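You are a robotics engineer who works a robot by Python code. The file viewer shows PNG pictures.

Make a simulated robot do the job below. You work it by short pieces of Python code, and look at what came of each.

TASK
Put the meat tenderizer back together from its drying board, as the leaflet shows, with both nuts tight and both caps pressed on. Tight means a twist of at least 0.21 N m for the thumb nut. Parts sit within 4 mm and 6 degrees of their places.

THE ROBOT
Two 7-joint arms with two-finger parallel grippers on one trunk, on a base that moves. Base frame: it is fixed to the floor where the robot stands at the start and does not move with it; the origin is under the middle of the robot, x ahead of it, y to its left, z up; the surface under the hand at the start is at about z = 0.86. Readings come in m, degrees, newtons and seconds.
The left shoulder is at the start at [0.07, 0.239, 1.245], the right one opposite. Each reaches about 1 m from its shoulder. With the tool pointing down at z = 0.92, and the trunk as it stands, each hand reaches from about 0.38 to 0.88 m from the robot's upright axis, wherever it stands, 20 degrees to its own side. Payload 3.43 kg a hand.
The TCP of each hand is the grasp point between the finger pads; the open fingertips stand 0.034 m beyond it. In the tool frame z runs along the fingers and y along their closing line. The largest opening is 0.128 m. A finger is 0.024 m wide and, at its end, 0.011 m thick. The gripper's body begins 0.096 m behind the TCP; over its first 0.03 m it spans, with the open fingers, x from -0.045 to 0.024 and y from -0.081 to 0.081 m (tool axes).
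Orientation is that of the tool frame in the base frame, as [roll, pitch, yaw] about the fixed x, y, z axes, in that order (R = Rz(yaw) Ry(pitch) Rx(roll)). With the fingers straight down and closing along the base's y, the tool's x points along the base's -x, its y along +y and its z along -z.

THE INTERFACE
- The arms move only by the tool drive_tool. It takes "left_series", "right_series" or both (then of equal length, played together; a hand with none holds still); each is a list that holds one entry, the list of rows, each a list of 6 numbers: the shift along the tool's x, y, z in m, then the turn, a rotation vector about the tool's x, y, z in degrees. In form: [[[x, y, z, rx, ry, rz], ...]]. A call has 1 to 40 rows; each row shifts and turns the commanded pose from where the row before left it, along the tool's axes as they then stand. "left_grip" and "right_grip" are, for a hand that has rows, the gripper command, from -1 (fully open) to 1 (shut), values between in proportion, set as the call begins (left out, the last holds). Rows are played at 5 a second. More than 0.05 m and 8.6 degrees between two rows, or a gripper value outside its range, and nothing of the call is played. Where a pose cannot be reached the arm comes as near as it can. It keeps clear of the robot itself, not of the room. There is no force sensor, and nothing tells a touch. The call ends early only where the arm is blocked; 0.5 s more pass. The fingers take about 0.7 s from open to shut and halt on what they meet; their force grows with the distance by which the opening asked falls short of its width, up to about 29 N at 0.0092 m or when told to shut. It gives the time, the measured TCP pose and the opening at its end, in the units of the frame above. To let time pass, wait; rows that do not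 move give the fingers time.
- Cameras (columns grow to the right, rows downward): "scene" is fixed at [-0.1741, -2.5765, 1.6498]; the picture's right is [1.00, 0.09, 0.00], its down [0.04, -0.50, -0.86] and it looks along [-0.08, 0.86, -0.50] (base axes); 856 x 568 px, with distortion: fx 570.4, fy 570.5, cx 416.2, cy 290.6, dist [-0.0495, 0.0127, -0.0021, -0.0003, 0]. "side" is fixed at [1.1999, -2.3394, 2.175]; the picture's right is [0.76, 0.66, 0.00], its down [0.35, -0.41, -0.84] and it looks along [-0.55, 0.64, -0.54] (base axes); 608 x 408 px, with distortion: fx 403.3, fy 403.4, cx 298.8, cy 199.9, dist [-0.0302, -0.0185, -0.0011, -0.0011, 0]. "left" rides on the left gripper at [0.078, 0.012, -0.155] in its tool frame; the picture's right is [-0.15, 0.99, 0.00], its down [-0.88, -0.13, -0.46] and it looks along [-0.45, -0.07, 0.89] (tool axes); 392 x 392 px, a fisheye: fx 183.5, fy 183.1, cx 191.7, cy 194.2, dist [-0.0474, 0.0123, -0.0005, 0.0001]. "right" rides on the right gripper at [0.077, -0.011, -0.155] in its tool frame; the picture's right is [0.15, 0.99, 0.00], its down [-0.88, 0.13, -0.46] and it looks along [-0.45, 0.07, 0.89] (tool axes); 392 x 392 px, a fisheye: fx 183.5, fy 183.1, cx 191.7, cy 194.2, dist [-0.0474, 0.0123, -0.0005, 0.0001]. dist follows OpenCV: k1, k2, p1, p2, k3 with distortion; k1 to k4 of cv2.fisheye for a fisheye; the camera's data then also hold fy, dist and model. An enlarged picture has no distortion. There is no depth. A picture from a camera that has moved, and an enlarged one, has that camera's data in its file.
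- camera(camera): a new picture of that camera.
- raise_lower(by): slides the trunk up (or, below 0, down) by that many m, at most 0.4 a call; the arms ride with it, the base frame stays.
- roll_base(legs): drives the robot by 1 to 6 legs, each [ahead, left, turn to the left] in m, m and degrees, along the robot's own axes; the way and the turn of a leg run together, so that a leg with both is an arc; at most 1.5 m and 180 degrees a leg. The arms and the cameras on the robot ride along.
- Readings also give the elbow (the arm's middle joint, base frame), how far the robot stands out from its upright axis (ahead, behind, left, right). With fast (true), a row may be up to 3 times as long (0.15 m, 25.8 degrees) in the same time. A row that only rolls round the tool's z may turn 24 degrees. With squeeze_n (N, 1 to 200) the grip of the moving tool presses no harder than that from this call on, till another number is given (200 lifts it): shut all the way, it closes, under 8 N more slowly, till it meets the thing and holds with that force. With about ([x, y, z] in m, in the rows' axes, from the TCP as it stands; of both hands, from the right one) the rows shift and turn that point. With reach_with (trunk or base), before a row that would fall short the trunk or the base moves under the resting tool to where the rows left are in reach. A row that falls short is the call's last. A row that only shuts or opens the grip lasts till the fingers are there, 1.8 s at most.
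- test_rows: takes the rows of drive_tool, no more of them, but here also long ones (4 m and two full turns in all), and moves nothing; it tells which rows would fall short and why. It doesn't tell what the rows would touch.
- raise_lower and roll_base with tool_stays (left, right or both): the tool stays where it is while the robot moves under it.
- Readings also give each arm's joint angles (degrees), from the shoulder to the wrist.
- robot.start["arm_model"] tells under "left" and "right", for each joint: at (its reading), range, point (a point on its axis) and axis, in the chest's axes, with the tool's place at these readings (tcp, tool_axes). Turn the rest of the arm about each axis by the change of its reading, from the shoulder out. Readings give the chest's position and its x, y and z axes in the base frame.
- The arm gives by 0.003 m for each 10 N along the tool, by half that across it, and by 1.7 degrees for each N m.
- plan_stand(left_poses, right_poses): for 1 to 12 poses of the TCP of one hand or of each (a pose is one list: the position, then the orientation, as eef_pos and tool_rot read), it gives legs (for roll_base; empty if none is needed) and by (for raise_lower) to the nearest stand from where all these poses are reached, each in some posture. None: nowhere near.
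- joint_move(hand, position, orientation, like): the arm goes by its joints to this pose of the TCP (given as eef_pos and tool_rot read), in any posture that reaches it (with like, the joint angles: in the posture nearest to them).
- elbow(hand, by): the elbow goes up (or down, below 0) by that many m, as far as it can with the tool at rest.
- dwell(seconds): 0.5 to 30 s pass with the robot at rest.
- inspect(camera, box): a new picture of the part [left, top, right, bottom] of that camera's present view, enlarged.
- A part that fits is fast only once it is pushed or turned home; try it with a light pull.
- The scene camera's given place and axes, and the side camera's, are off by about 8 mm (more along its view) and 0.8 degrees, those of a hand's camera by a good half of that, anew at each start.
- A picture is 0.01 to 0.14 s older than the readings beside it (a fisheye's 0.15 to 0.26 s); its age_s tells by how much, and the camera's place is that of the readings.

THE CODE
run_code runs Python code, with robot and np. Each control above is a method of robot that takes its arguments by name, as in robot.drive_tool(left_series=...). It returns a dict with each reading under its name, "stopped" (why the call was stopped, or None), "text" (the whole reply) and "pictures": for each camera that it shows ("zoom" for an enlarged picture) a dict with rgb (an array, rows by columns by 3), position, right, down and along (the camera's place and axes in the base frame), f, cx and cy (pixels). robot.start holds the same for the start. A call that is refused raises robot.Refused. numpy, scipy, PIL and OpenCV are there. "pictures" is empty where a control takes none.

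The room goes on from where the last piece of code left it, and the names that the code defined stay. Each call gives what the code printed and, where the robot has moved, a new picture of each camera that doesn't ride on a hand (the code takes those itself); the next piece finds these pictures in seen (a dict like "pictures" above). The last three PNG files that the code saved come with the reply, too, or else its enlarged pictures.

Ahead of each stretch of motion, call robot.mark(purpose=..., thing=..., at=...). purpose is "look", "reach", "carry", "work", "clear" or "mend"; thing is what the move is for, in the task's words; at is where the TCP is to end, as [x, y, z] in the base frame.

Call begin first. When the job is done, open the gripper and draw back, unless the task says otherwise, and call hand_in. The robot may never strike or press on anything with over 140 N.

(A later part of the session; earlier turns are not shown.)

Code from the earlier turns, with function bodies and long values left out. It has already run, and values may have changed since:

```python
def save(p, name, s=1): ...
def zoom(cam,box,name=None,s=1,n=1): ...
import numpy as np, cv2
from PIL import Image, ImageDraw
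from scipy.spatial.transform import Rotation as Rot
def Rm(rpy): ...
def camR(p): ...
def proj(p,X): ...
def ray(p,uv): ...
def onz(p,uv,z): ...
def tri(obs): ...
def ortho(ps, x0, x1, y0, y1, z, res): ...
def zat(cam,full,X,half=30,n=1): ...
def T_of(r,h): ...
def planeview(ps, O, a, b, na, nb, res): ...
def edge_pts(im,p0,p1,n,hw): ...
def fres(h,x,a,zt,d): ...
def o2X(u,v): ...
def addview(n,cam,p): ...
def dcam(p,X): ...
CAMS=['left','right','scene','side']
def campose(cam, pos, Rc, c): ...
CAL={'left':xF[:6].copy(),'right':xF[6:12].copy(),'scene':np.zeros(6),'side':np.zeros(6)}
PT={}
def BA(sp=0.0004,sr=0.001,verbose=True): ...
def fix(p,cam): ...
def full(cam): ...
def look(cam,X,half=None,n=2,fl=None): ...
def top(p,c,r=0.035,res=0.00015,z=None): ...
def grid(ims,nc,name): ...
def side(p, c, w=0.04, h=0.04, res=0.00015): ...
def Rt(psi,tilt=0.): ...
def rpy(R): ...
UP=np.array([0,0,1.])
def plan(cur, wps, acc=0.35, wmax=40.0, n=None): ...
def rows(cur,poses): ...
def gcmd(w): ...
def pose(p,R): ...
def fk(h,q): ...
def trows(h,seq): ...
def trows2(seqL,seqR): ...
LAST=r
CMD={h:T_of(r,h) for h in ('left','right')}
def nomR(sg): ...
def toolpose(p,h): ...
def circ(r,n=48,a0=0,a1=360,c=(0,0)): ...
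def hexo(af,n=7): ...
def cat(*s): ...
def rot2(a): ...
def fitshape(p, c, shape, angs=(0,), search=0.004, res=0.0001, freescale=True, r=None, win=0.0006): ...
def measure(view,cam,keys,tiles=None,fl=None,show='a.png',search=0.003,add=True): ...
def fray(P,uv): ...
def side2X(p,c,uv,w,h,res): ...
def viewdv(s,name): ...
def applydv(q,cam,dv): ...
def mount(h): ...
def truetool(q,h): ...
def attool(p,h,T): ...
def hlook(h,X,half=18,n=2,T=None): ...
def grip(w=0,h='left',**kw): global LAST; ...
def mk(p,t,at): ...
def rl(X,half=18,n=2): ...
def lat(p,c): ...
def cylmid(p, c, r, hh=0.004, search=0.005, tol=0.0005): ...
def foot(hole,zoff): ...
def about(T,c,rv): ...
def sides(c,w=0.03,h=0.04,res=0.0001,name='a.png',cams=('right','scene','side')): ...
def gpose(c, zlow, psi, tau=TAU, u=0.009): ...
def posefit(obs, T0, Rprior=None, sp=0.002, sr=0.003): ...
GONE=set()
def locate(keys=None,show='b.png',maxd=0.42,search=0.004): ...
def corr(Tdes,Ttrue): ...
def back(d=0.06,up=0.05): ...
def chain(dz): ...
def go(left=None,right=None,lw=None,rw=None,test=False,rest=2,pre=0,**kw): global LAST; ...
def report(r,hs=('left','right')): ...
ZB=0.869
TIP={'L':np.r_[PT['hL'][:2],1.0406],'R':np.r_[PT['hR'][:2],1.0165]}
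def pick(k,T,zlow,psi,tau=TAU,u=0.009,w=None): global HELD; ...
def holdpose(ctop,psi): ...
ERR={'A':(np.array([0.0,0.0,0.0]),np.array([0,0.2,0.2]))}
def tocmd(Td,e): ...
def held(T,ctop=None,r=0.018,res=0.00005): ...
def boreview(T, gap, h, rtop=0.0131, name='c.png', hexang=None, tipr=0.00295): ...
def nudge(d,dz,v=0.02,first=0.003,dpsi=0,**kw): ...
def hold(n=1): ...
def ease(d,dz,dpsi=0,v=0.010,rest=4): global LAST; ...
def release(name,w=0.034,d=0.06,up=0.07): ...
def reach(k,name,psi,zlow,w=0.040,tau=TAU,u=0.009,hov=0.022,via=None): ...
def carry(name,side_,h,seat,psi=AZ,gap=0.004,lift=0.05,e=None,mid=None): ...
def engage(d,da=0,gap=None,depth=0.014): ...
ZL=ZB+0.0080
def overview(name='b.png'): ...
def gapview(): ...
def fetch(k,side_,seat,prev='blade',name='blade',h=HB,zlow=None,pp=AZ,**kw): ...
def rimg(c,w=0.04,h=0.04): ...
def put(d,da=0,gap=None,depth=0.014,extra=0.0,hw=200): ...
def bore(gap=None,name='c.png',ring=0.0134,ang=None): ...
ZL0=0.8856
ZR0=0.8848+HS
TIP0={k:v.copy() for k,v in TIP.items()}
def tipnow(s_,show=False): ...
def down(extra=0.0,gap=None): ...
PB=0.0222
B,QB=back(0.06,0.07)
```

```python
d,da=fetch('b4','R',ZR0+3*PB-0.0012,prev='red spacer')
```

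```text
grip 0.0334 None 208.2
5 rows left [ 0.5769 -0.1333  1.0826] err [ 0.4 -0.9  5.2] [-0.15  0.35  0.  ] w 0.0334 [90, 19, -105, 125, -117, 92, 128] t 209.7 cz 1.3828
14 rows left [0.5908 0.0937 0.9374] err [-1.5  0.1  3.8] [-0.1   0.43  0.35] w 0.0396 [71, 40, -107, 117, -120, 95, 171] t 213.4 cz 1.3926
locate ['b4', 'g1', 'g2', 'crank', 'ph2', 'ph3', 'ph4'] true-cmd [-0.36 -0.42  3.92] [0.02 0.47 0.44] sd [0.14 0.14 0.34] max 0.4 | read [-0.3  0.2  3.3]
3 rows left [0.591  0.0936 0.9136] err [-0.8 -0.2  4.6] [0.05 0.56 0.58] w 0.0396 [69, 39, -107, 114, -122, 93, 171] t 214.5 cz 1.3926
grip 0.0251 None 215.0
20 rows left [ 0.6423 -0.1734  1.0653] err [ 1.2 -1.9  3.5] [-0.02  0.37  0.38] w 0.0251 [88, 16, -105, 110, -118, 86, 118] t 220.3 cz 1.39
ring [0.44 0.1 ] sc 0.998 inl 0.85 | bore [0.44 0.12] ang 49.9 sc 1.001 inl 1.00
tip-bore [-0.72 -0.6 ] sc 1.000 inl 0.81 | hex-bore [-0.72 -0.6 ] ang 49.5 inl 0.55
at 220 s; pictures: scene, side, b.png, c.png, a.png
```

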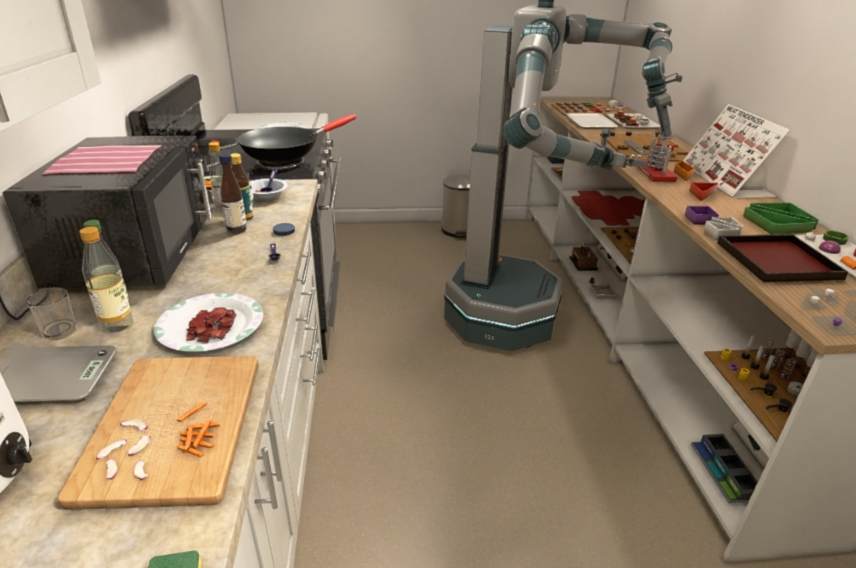

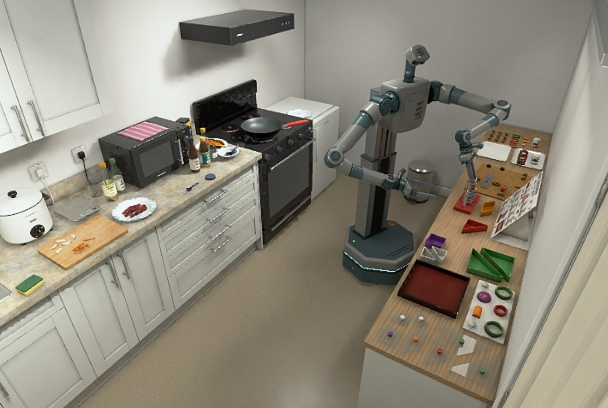

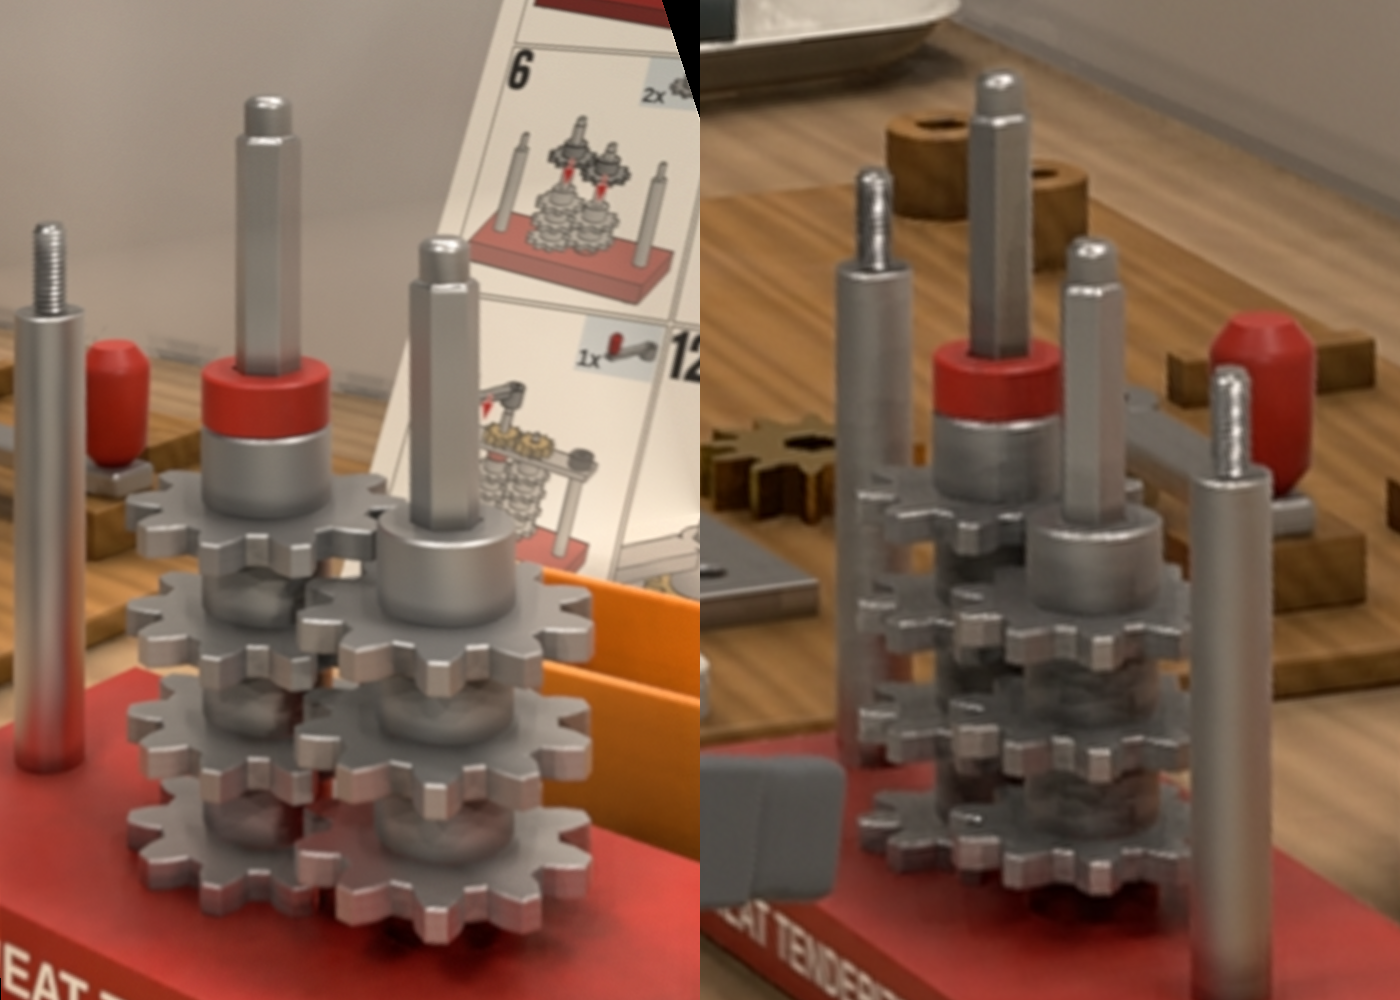

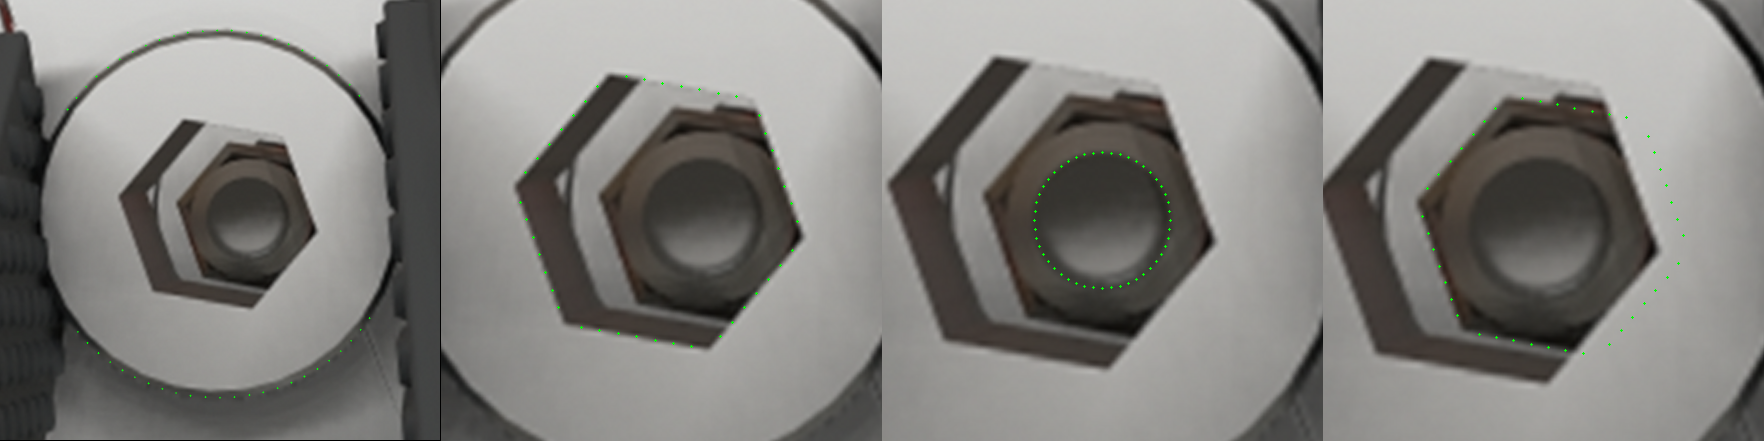

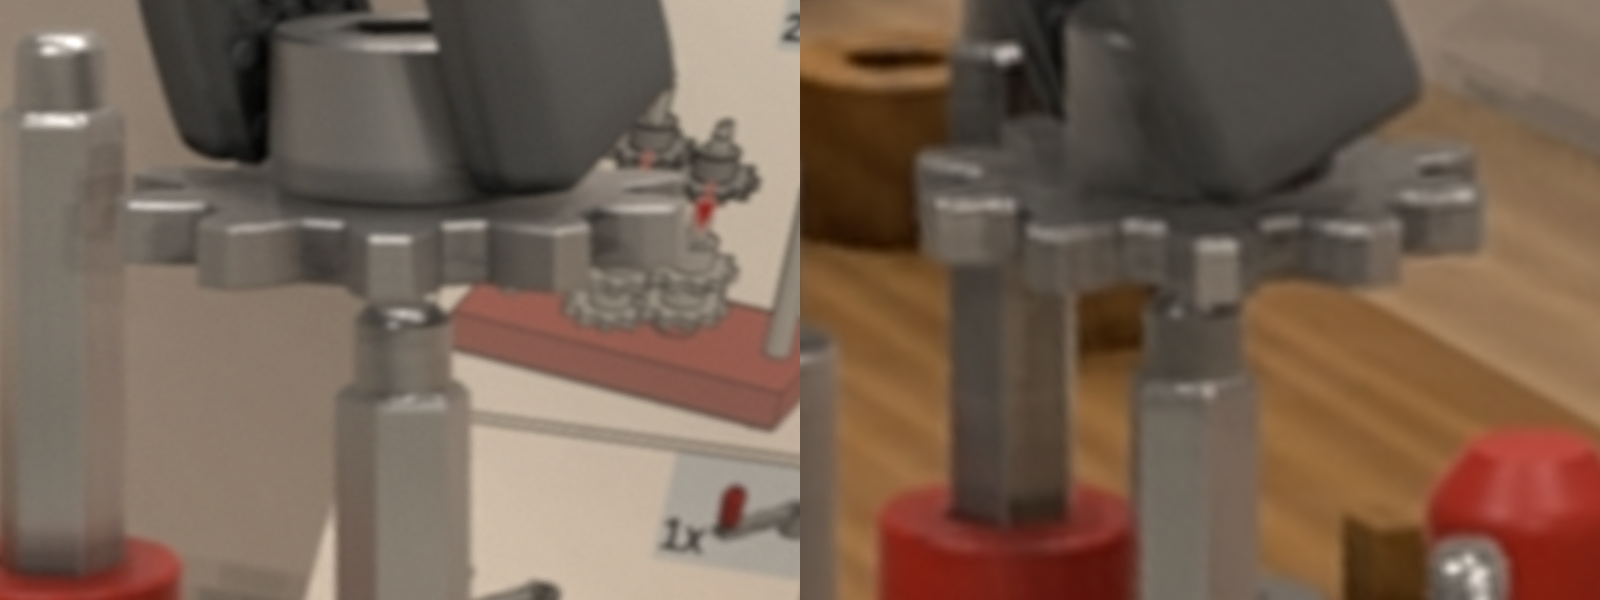

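```python
put(d+[0,0.0001],0,0.0056)
```

```text
left [ 0.6415 -0.1744  1.0473] err [ 1.1 -2.4  5.1] [-0.02  0.37  0.38] w 0.0251 [86, 16, -106, 109, -120, 85, 119] t 222.5 cz 1.39
sank 20.2 of 19.6 mm, match 0.88
5 rows left [ 0.6406 -0.1723  1.0059] err [ 0.2 -0.3  4.2] [-0.02  0.37  0.38] w 0.0251 [83, 15, -108, 107, -125, 84, 119] t 224.7 cz 1.39
at 225 s; pictures: scene, side, a.png
```

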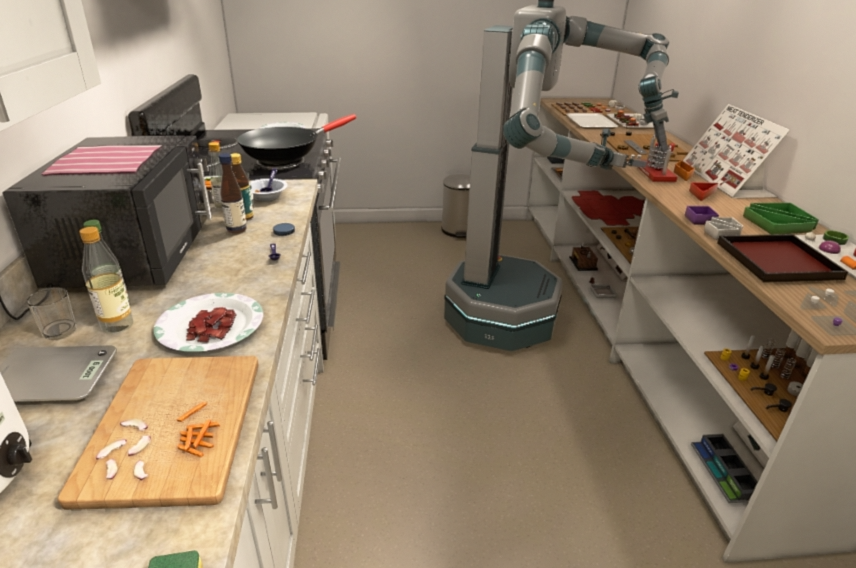

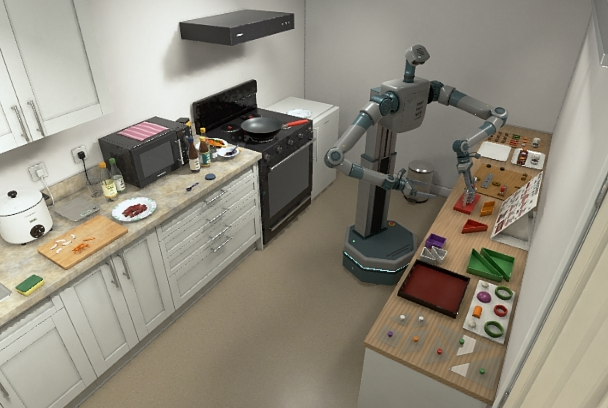

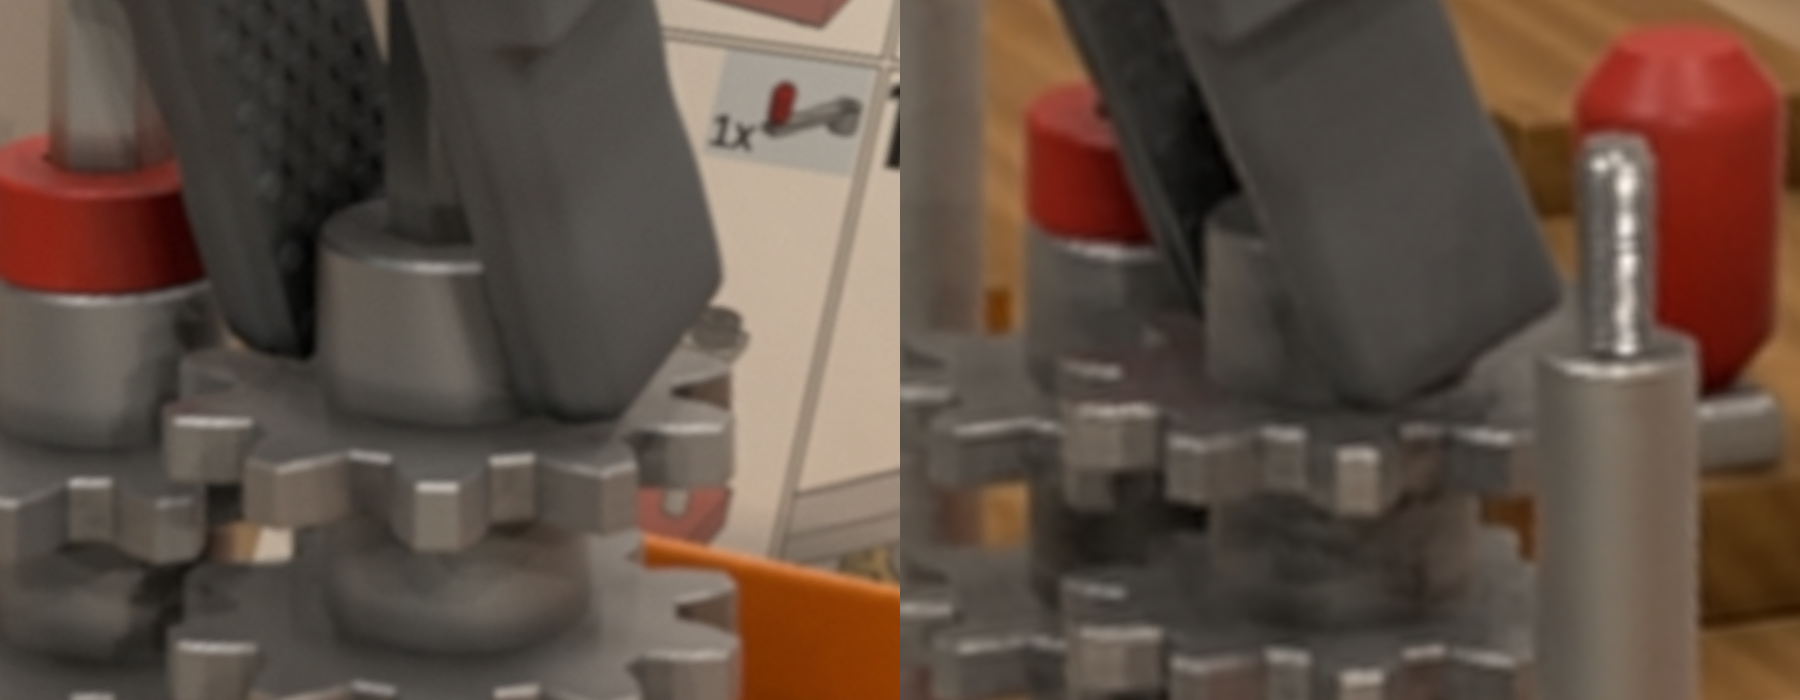

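```python
PTold={k:v.copy() for k,v in PT.items()};CALold={k:v.copy() for k,v in CAL.items()}
s=BA(0.001,0.002,verbose=False)
for h in CAMS: print(h,((CAL[h]-CALold[h])[:3]*1e3).round(2),np.degrees((CAL[h]-CALold[h])[3:]).round(3))
print({k:((PT[k]-PTold[k])*1e3).round(1).tolist() for k in ['ph1','ph2','ph3','ph4','hL','hR','postL','postR','nutA','nutB','g1','g2','crank']})
PTba={k:v.copy() for k,v in PT.items()};CALba={k:v.copy() for k,v in CAL.items()}
PT.update(PTold);CAL.update(CALold)
PT['plate']=np.mean([PT[k] for k in ('ph1','ph2','ph3','ph4')],0); v=PT['ph1']-PT['ph4']; paz=np.degrees(np.arctan2(v[1],v[0])); print(PT['plate'],paz,np.linalg.norm(v),np.linalg.norm(PT['postL']-PT['postR']))
release('blade')
ERR['B']=(np.array([-0.0006,0.0003,0.003]),np.array([-0.1,0.35,0.3]))
psi=paz-180
T=reach('plate','top plate',psi,ZB+0.0013,w=0.0455,tau=0,u=0)
overview('a.png')
ps_=[hlook('left',PT['plate']+[0,y,0],30,2,T=T) for y in (-0.07,-0.02,0.03,0.08)]
Image.fromarray(ortho(ps_,0.57,0.74,0.08,0.32,0.881,0.00013)).save('c.png')
```

```text
left [ 0.09  0.15 -0.15] [ 0.008 -0.026  0.057]
right [ 0.06  0.1  -0.09] [0.011 0.009 0.04 ]
scene [-1.8   2.12 -1.4 ] [ 0.022  0.008 -0.048]
side [-2.54  0.56 -1.82] [ 0.021  0.007 -0.05 ]
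{'ph1': [-0.0, -0.1, -0.1], 'ph2': [-0.0, 0.0, -0.1], 'ph3': [-0.1, 0.0, -0.1], 'ph4': [-0.2, 0.1, -0.1], 'hL': [-0.3, 0.2, -0.1], 'hR': [-0.4, 0.2, -0.1], 'postL': [-0.3, 0.2, -0.1], 'postR': [-0.5, 0.1, -0.2], 'nutA': [0.3, -0.1, 0.3], 'nutB': [0.1, -0.2, 0.3], 'g1': [-0.1, 0.1, -0.1], 'g2': [-0.1, -0.1, -0.1], 'crank': [-0.2, -0.1, -0.1]}
[0.6489 0.1983 0.8772] 96.4330598127164 0.17590321898010544 0.1756133629277742
grip 0.0338 None 225.3
5 rows left [ 0.5806 -0.1773  1.0763] err [ 0.  -0.3  4.6] [-0.21  0.45  0.3 ] w 0.0338 [88, 13, -105, 118, -117, 91, 128] t 226.9 cz 1.3905
17 rows left [0.6479 0.1957 0.9259] err [-1.6 -2.3  2.6] [-0.11  0.45  0.27] w 0.0451 [86, 60, -123, 108, -105, 56, -15] t 231.8 cz 1.3879
locate ['g1', 'g2', 'crank', 'ph2', 'ph3', 'ph4'] true-cmd [-1.7   0.23  2.9 ] [-0.2   0.4   0.29] sd [0.12 0.12 0.2 ] max 0.5 | read [-0.4  0.3  3.6]
at 232 s; pictures: scene, side, b.png, a.png, c.png
```

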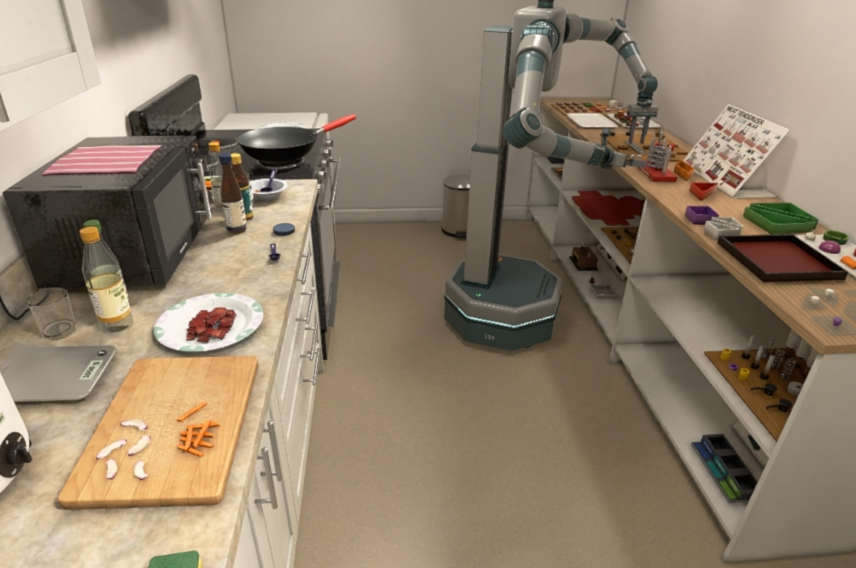

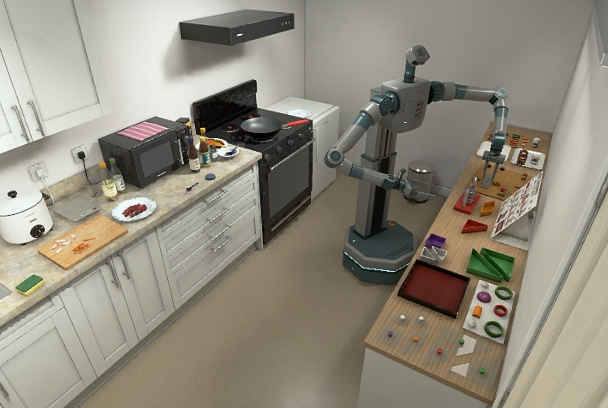

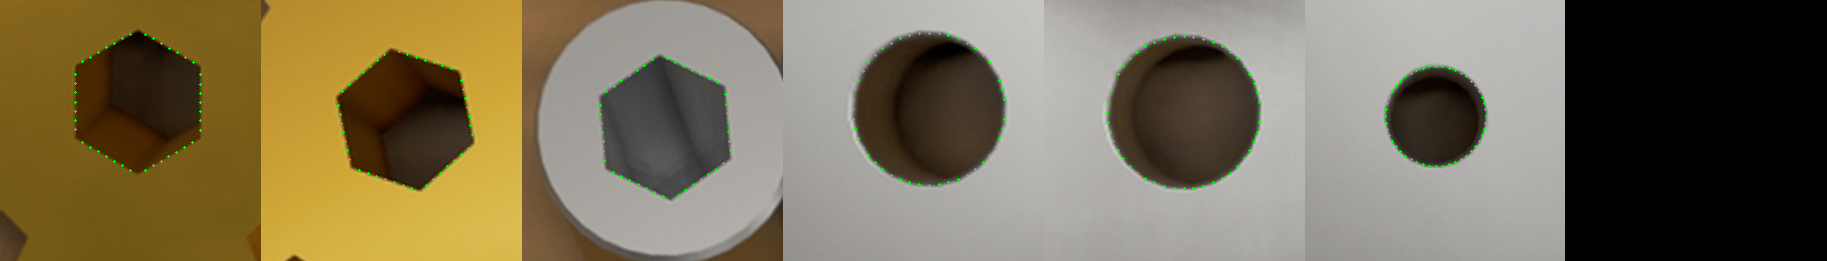

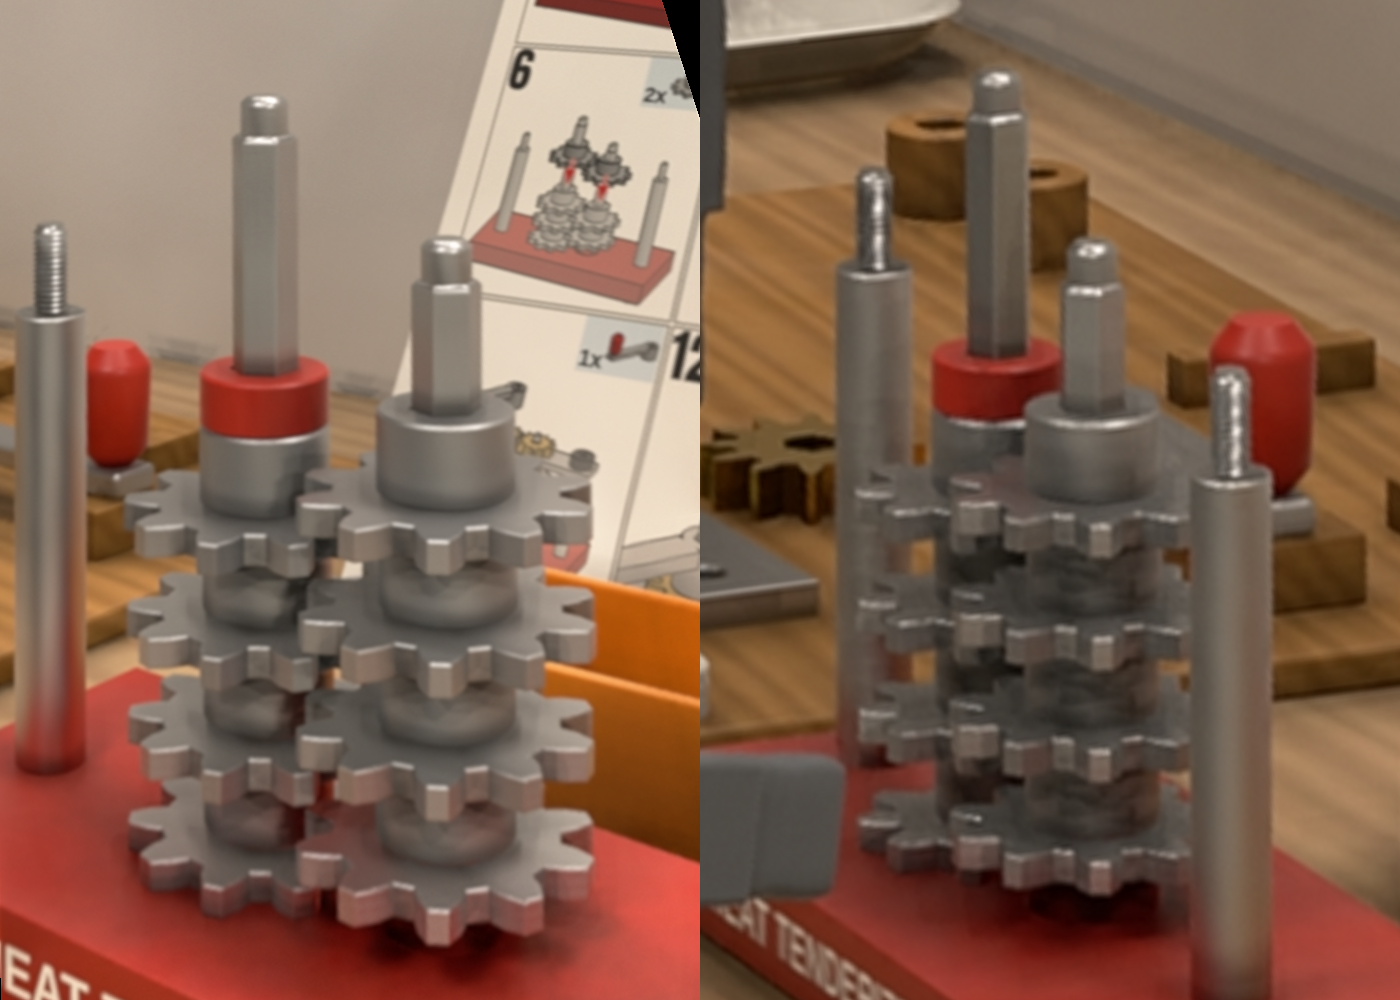

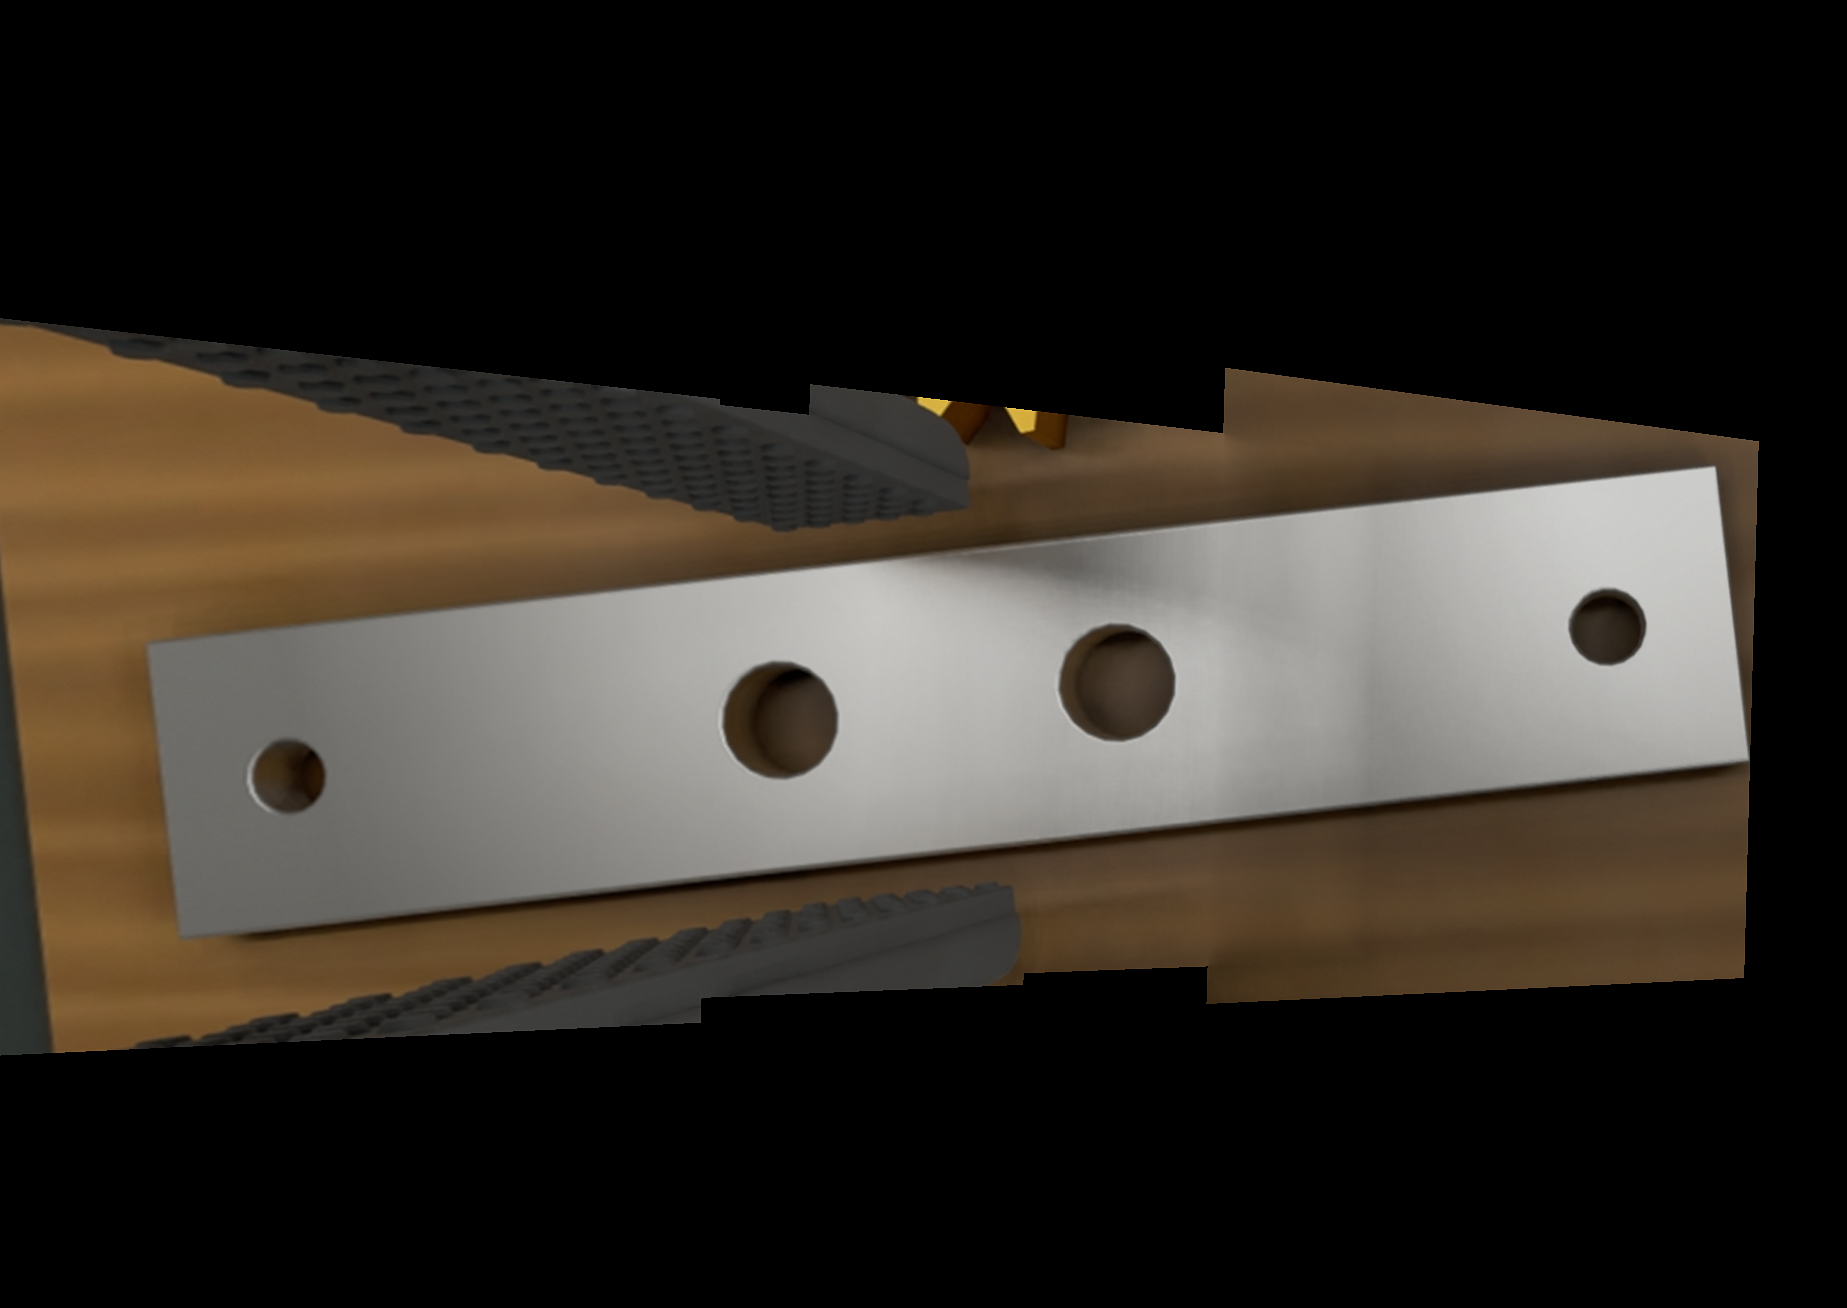

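```python
Tc=pick('plate',T,ZB+0.0013,psi,tau=0,u=0); GONE.update(['ph1','ph2','ph3','ph4'])
assert 0.037<LAST['left_gripper_width']<0.042
HP=0.0083
CEN=(PT['postL']+PT['postR'])/2; v=PT['postL']-PT['postR']; BAZ=np.degrees(np.arctan2(v[1],v[0])); print(CEN,BAZ,(PT['hL']+PT['hR'])/2)
ctop=np.array([CEN[0]-0.0004,CEN[1]+0.0007,TIP0['L'][2]+0.005+HP])
ERR['P']=(np.array([0.0,-0.0008,0.003]),np.array([-0.15,0.38,0.3]))
Hh,Qh=tocmd(holdpose(ctop,BAZ-180),ERR['P']); mk('carry','top plate',Hh-UP*0.058)
p0,Q0=CMD['left'];Ht=Hh+UP*0.018
wl=[(p0+UP*0.07,Q0,0.1,0.03),(np.array([0.645,0.125,Ht[2]]),Qh,0.16,0.04),(Ht,Qh,0.16,0.012),(Hh,Qh,0.05)]
r=go(left=wl,rest=6,acc=0.25)
T=CMD['left']; c=T[0]+T[1]@HELD['c']
ps_=[hlook('left',c+[x,y,0],30,2,T=T) for y in (-0.09,-0.04,0.01,0.06) for x in (-0.02,0.02)]
Image.fromarray(ortho(ps_,c[0]-0.05,c[0]+0.05,c[1]-0.125,c[1]+0.125,c[2],0.00013)).save('c.png')
sides(np.r_[CEN[:2],1.03],0.095,0.045,0.0002,cams=('right','scene'))
```

```text
3 rows left [0.6487 0.1975 0.904 ] err [-1.9 -0.6  2.6] [-0.21  0.5   0.26] w 0.0451 [84, 59, -123, 106, -106, 54, -15] t 232.7 cz 1.3879
grip 0.0395 None 233.6
[ 0.6487 -0.1497  1.0068] 94.98932598013556 [ 0.6489 -0.1499  0.8855]
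20 rows left [ 0.6493 -0.1484  1.0829] err [ 1.  -0.2  4.9] [-0.05  0.39  0.31] w 0.0395 [96, 21, -110, 100, -87, 71, 7] t 239.4 cz 1.39
at 239 s; pictures: scene, side, c.png, a.png
```

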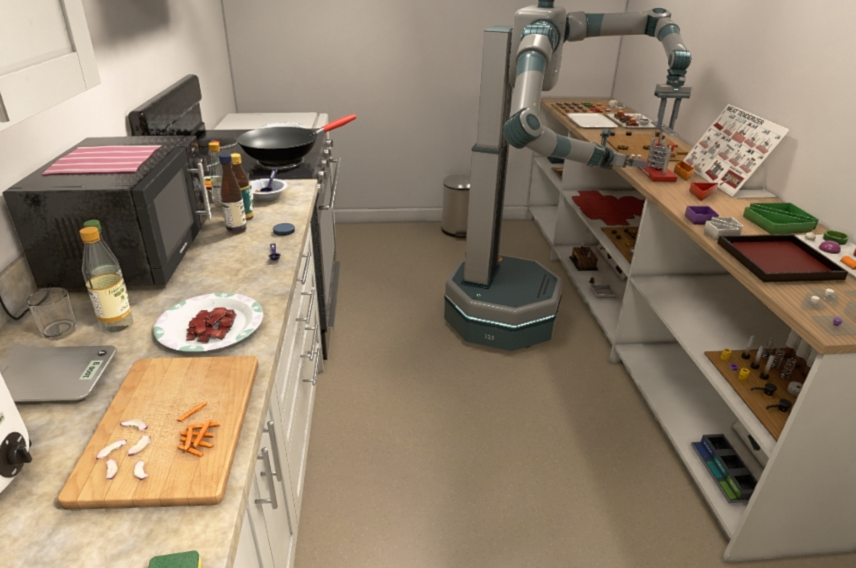

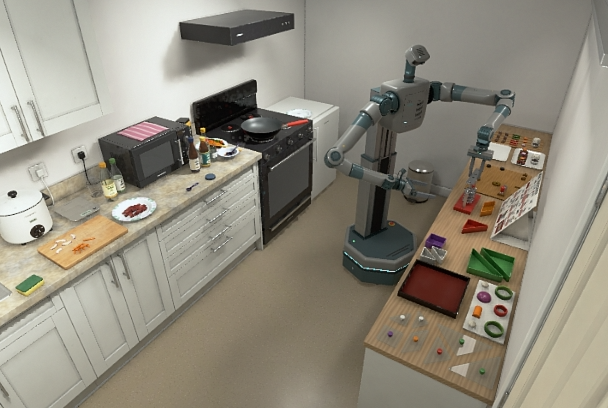

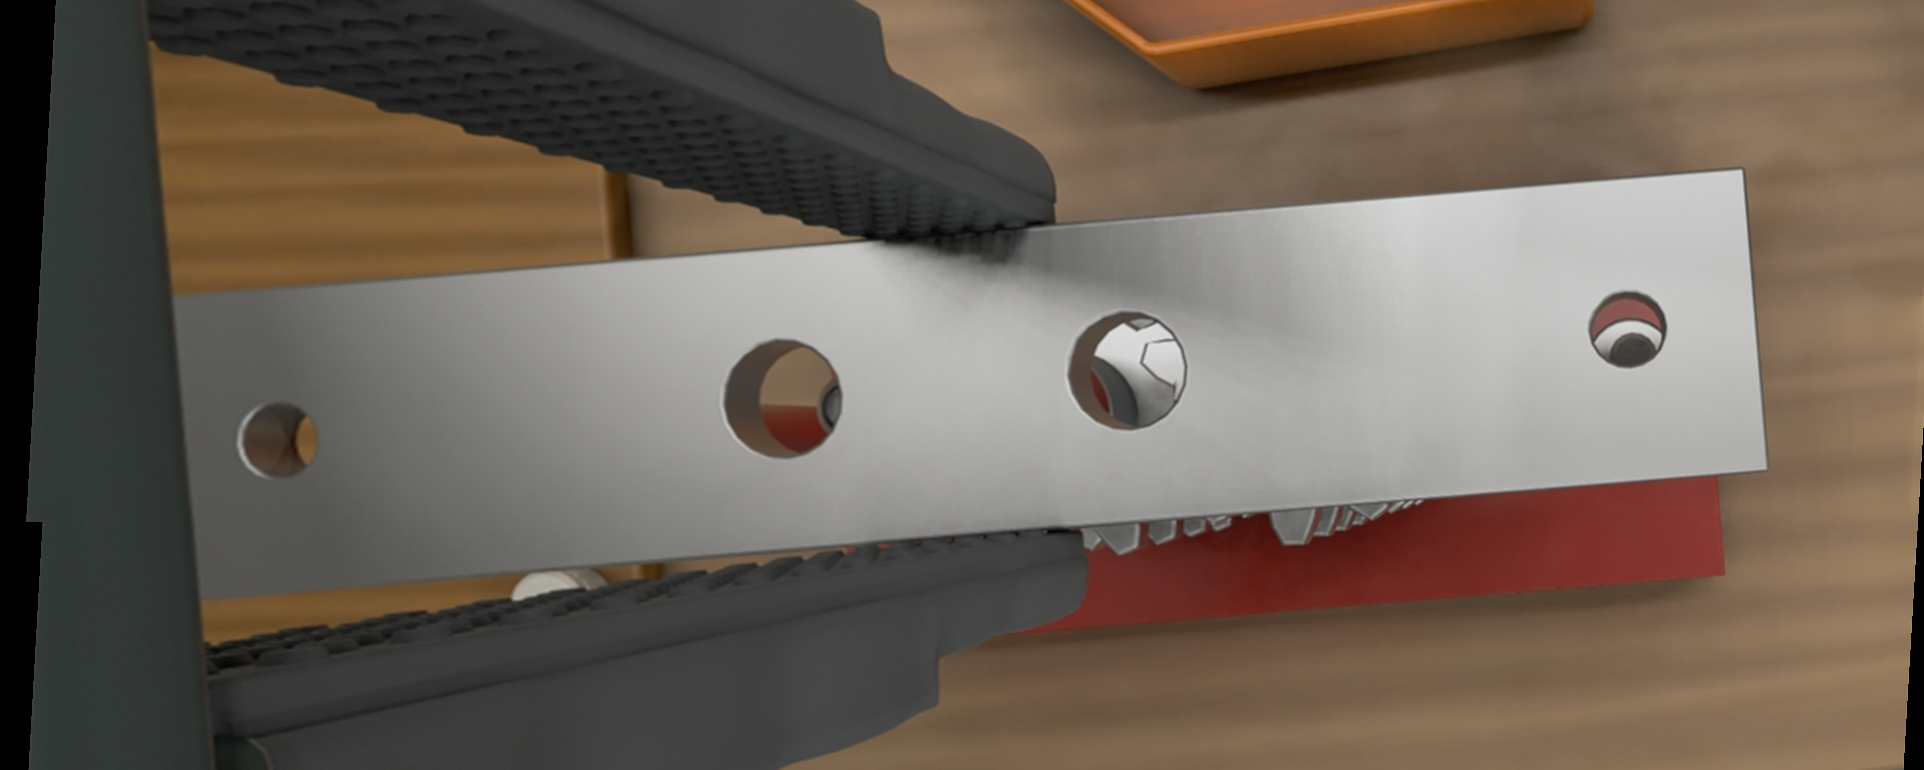

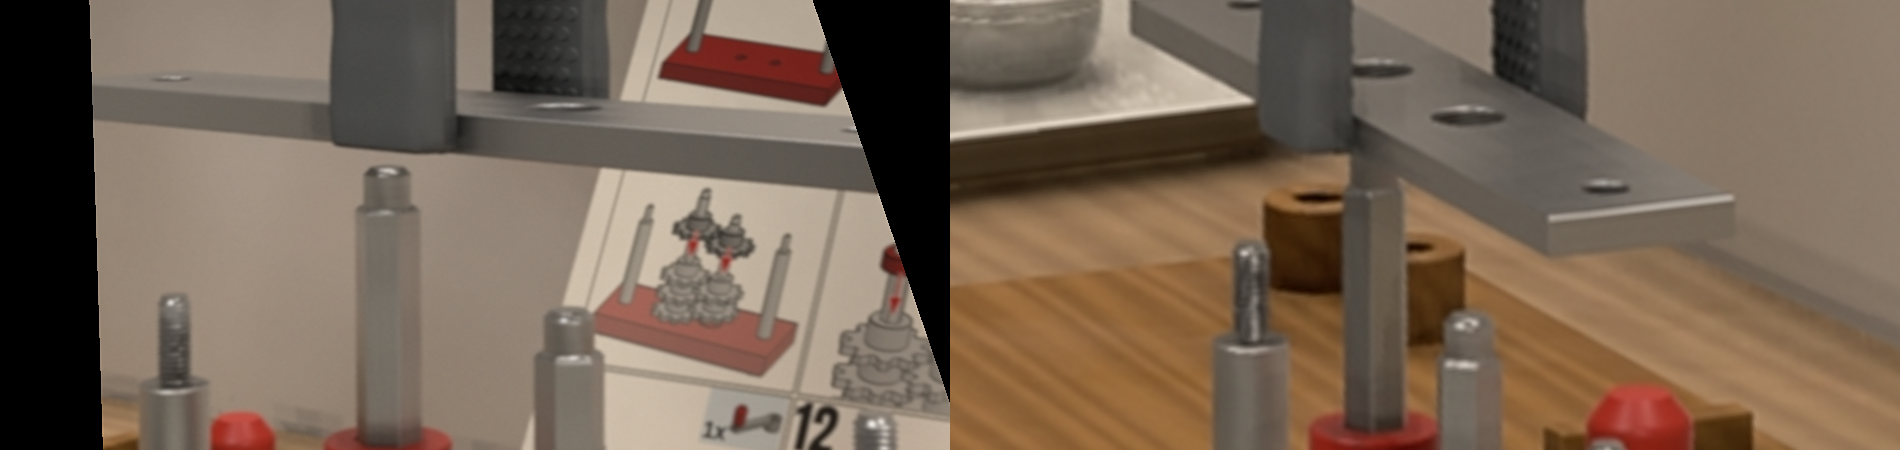

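```python
ub=np.array([np.cos(np.radians(BAZ)),np.sin(np.radians(BAZ)),0])
HOLES={'pL':(0.0879,0.005,PT['postL'],0.004,0.012),'sL':(0.0224,0.00765,TIP0['L'],0.005,0.0055),'sR':(-0.0224,0.00765,TIP0['R'],0.005,0.0055),'pR':(-0.0879,0.005,PT['postR'],0.004,0.012)}
def platefit(ztop,skip=(),zpin={}):
    rowsA=[];vis=[];info={}
    for k,(s_,rh,P,rp,dz) in HOLES.items():
        X=np.r_[(CEN+ub*s_)[:2],ztop];Pz=np.r_[(CEN+ub*s_)[:2],zpin.get(k,P[2]-dz)]
        for cam in ('right','scene'):
            if (k,cam) in skip: continue
            mid=(X+Pz)/2
            p=rl(mid,20,3) if cam=='right' else look('scene',mid,n=5)
            a=lat(p,X);m,dd=cylmid(p,Pz,rp,hh=0.002,search=0.004,tol=0.0007)
            im=side(p,X,0.012,0.005,0.00005).astype(float).mean(2)
            vis.append(np.vstack([side(p,X,0.012,0.005,0.00005),side(p,Pz,0.012,0.005,0.00005)]))
            v=vis[-1];cv2.line(v,(int(240+m/5e-5),0),(int(240+m/5e-5),400),(0,255,0),1)
            for sg in (-1,1): cv2.line(v,(int(240+(m+sg*rh)/5e-5),40),(int(240+(m+sg*rh)/5e-5),160),(0,255,255),1)
            print(k,cam,'pin lat %.2f dia %.2f'%(m*1e3,dd*1e3),a[:2])
    grid(vis,4,'a.png')
ZT=TIP0['L'][2]+0.0062+HP
platefit(ZT)
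# hand camera: hole centres in the plate's top plane, stud through the right hole
T=CMD['left']; c=T[0]+T[1]@HELD['c']; vis=[];HC={}
for k,(s_,rh,P,rp,dz) in HOLES.items():
    p=hlook('left',c+ub*s_,16,3,T=T); f=fitshape(p,c+ub*s_,circ(rh),search=0.003,res=0.00005,r=0.011,win=0.0003); HC[k]=(p,f['c']); vis.append(f['vis'])
    print(k,((f['c']-c-ub*s_)*1e3).round(2),'sc %.3f inl %.2f'%(f['scale'],f['inl']))
p,h=HC['pR']; vis.append(top(p,h-UP*(ZT-PT['postR'][2]),0.011,0.00005)); vis.append(top(p,h-UP*(ZT-PT['shR'][2]),0.011,0.00005))
p,h=HC['sL']; vis.append(top(p,h-UP*(ZT-TIP0['L'][2]),0.011,0.00005))
grid(vis,4,'c.png')
```

```text
pL right pin lat 0.50 dia 7.30 [ 0.7872 -0.6166]
pL scene pin lat -0.40 dia 7.30 [ 0.9505 -0.3107]
sL right pin lat -0.63 dia 9.75 [ 0.7185 -0.6955]
sL scene pin lat -1.15 dia 10.00 [ 0.9474 -0.3202]
sR right pin lat 0.65 dia 9.80 [ 0.6571 -0.7538]
sR scene pin lat -0.23 dia 10.45 [ 0.9451 -0.3269]
pR right pin lat 0.63 dia 7.35 [ 0.541 -0.841]
pR scene pin lat -3.80 dia 7.60 [ 0.9415 -0.3371]
pL [0.42 1.18 0.  ] sc 0.965 inl 0.96
sL [0.11 0.96 0.  ] sc 1.008 inl 0.92
sR [-0.15  0.85  0.  ] sc 1.002 inl 0.73
pR [-0.39  1.01  0.  ] sc 1.014 inl 0.83
at 239 s; pictures: a.png, c.png
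```

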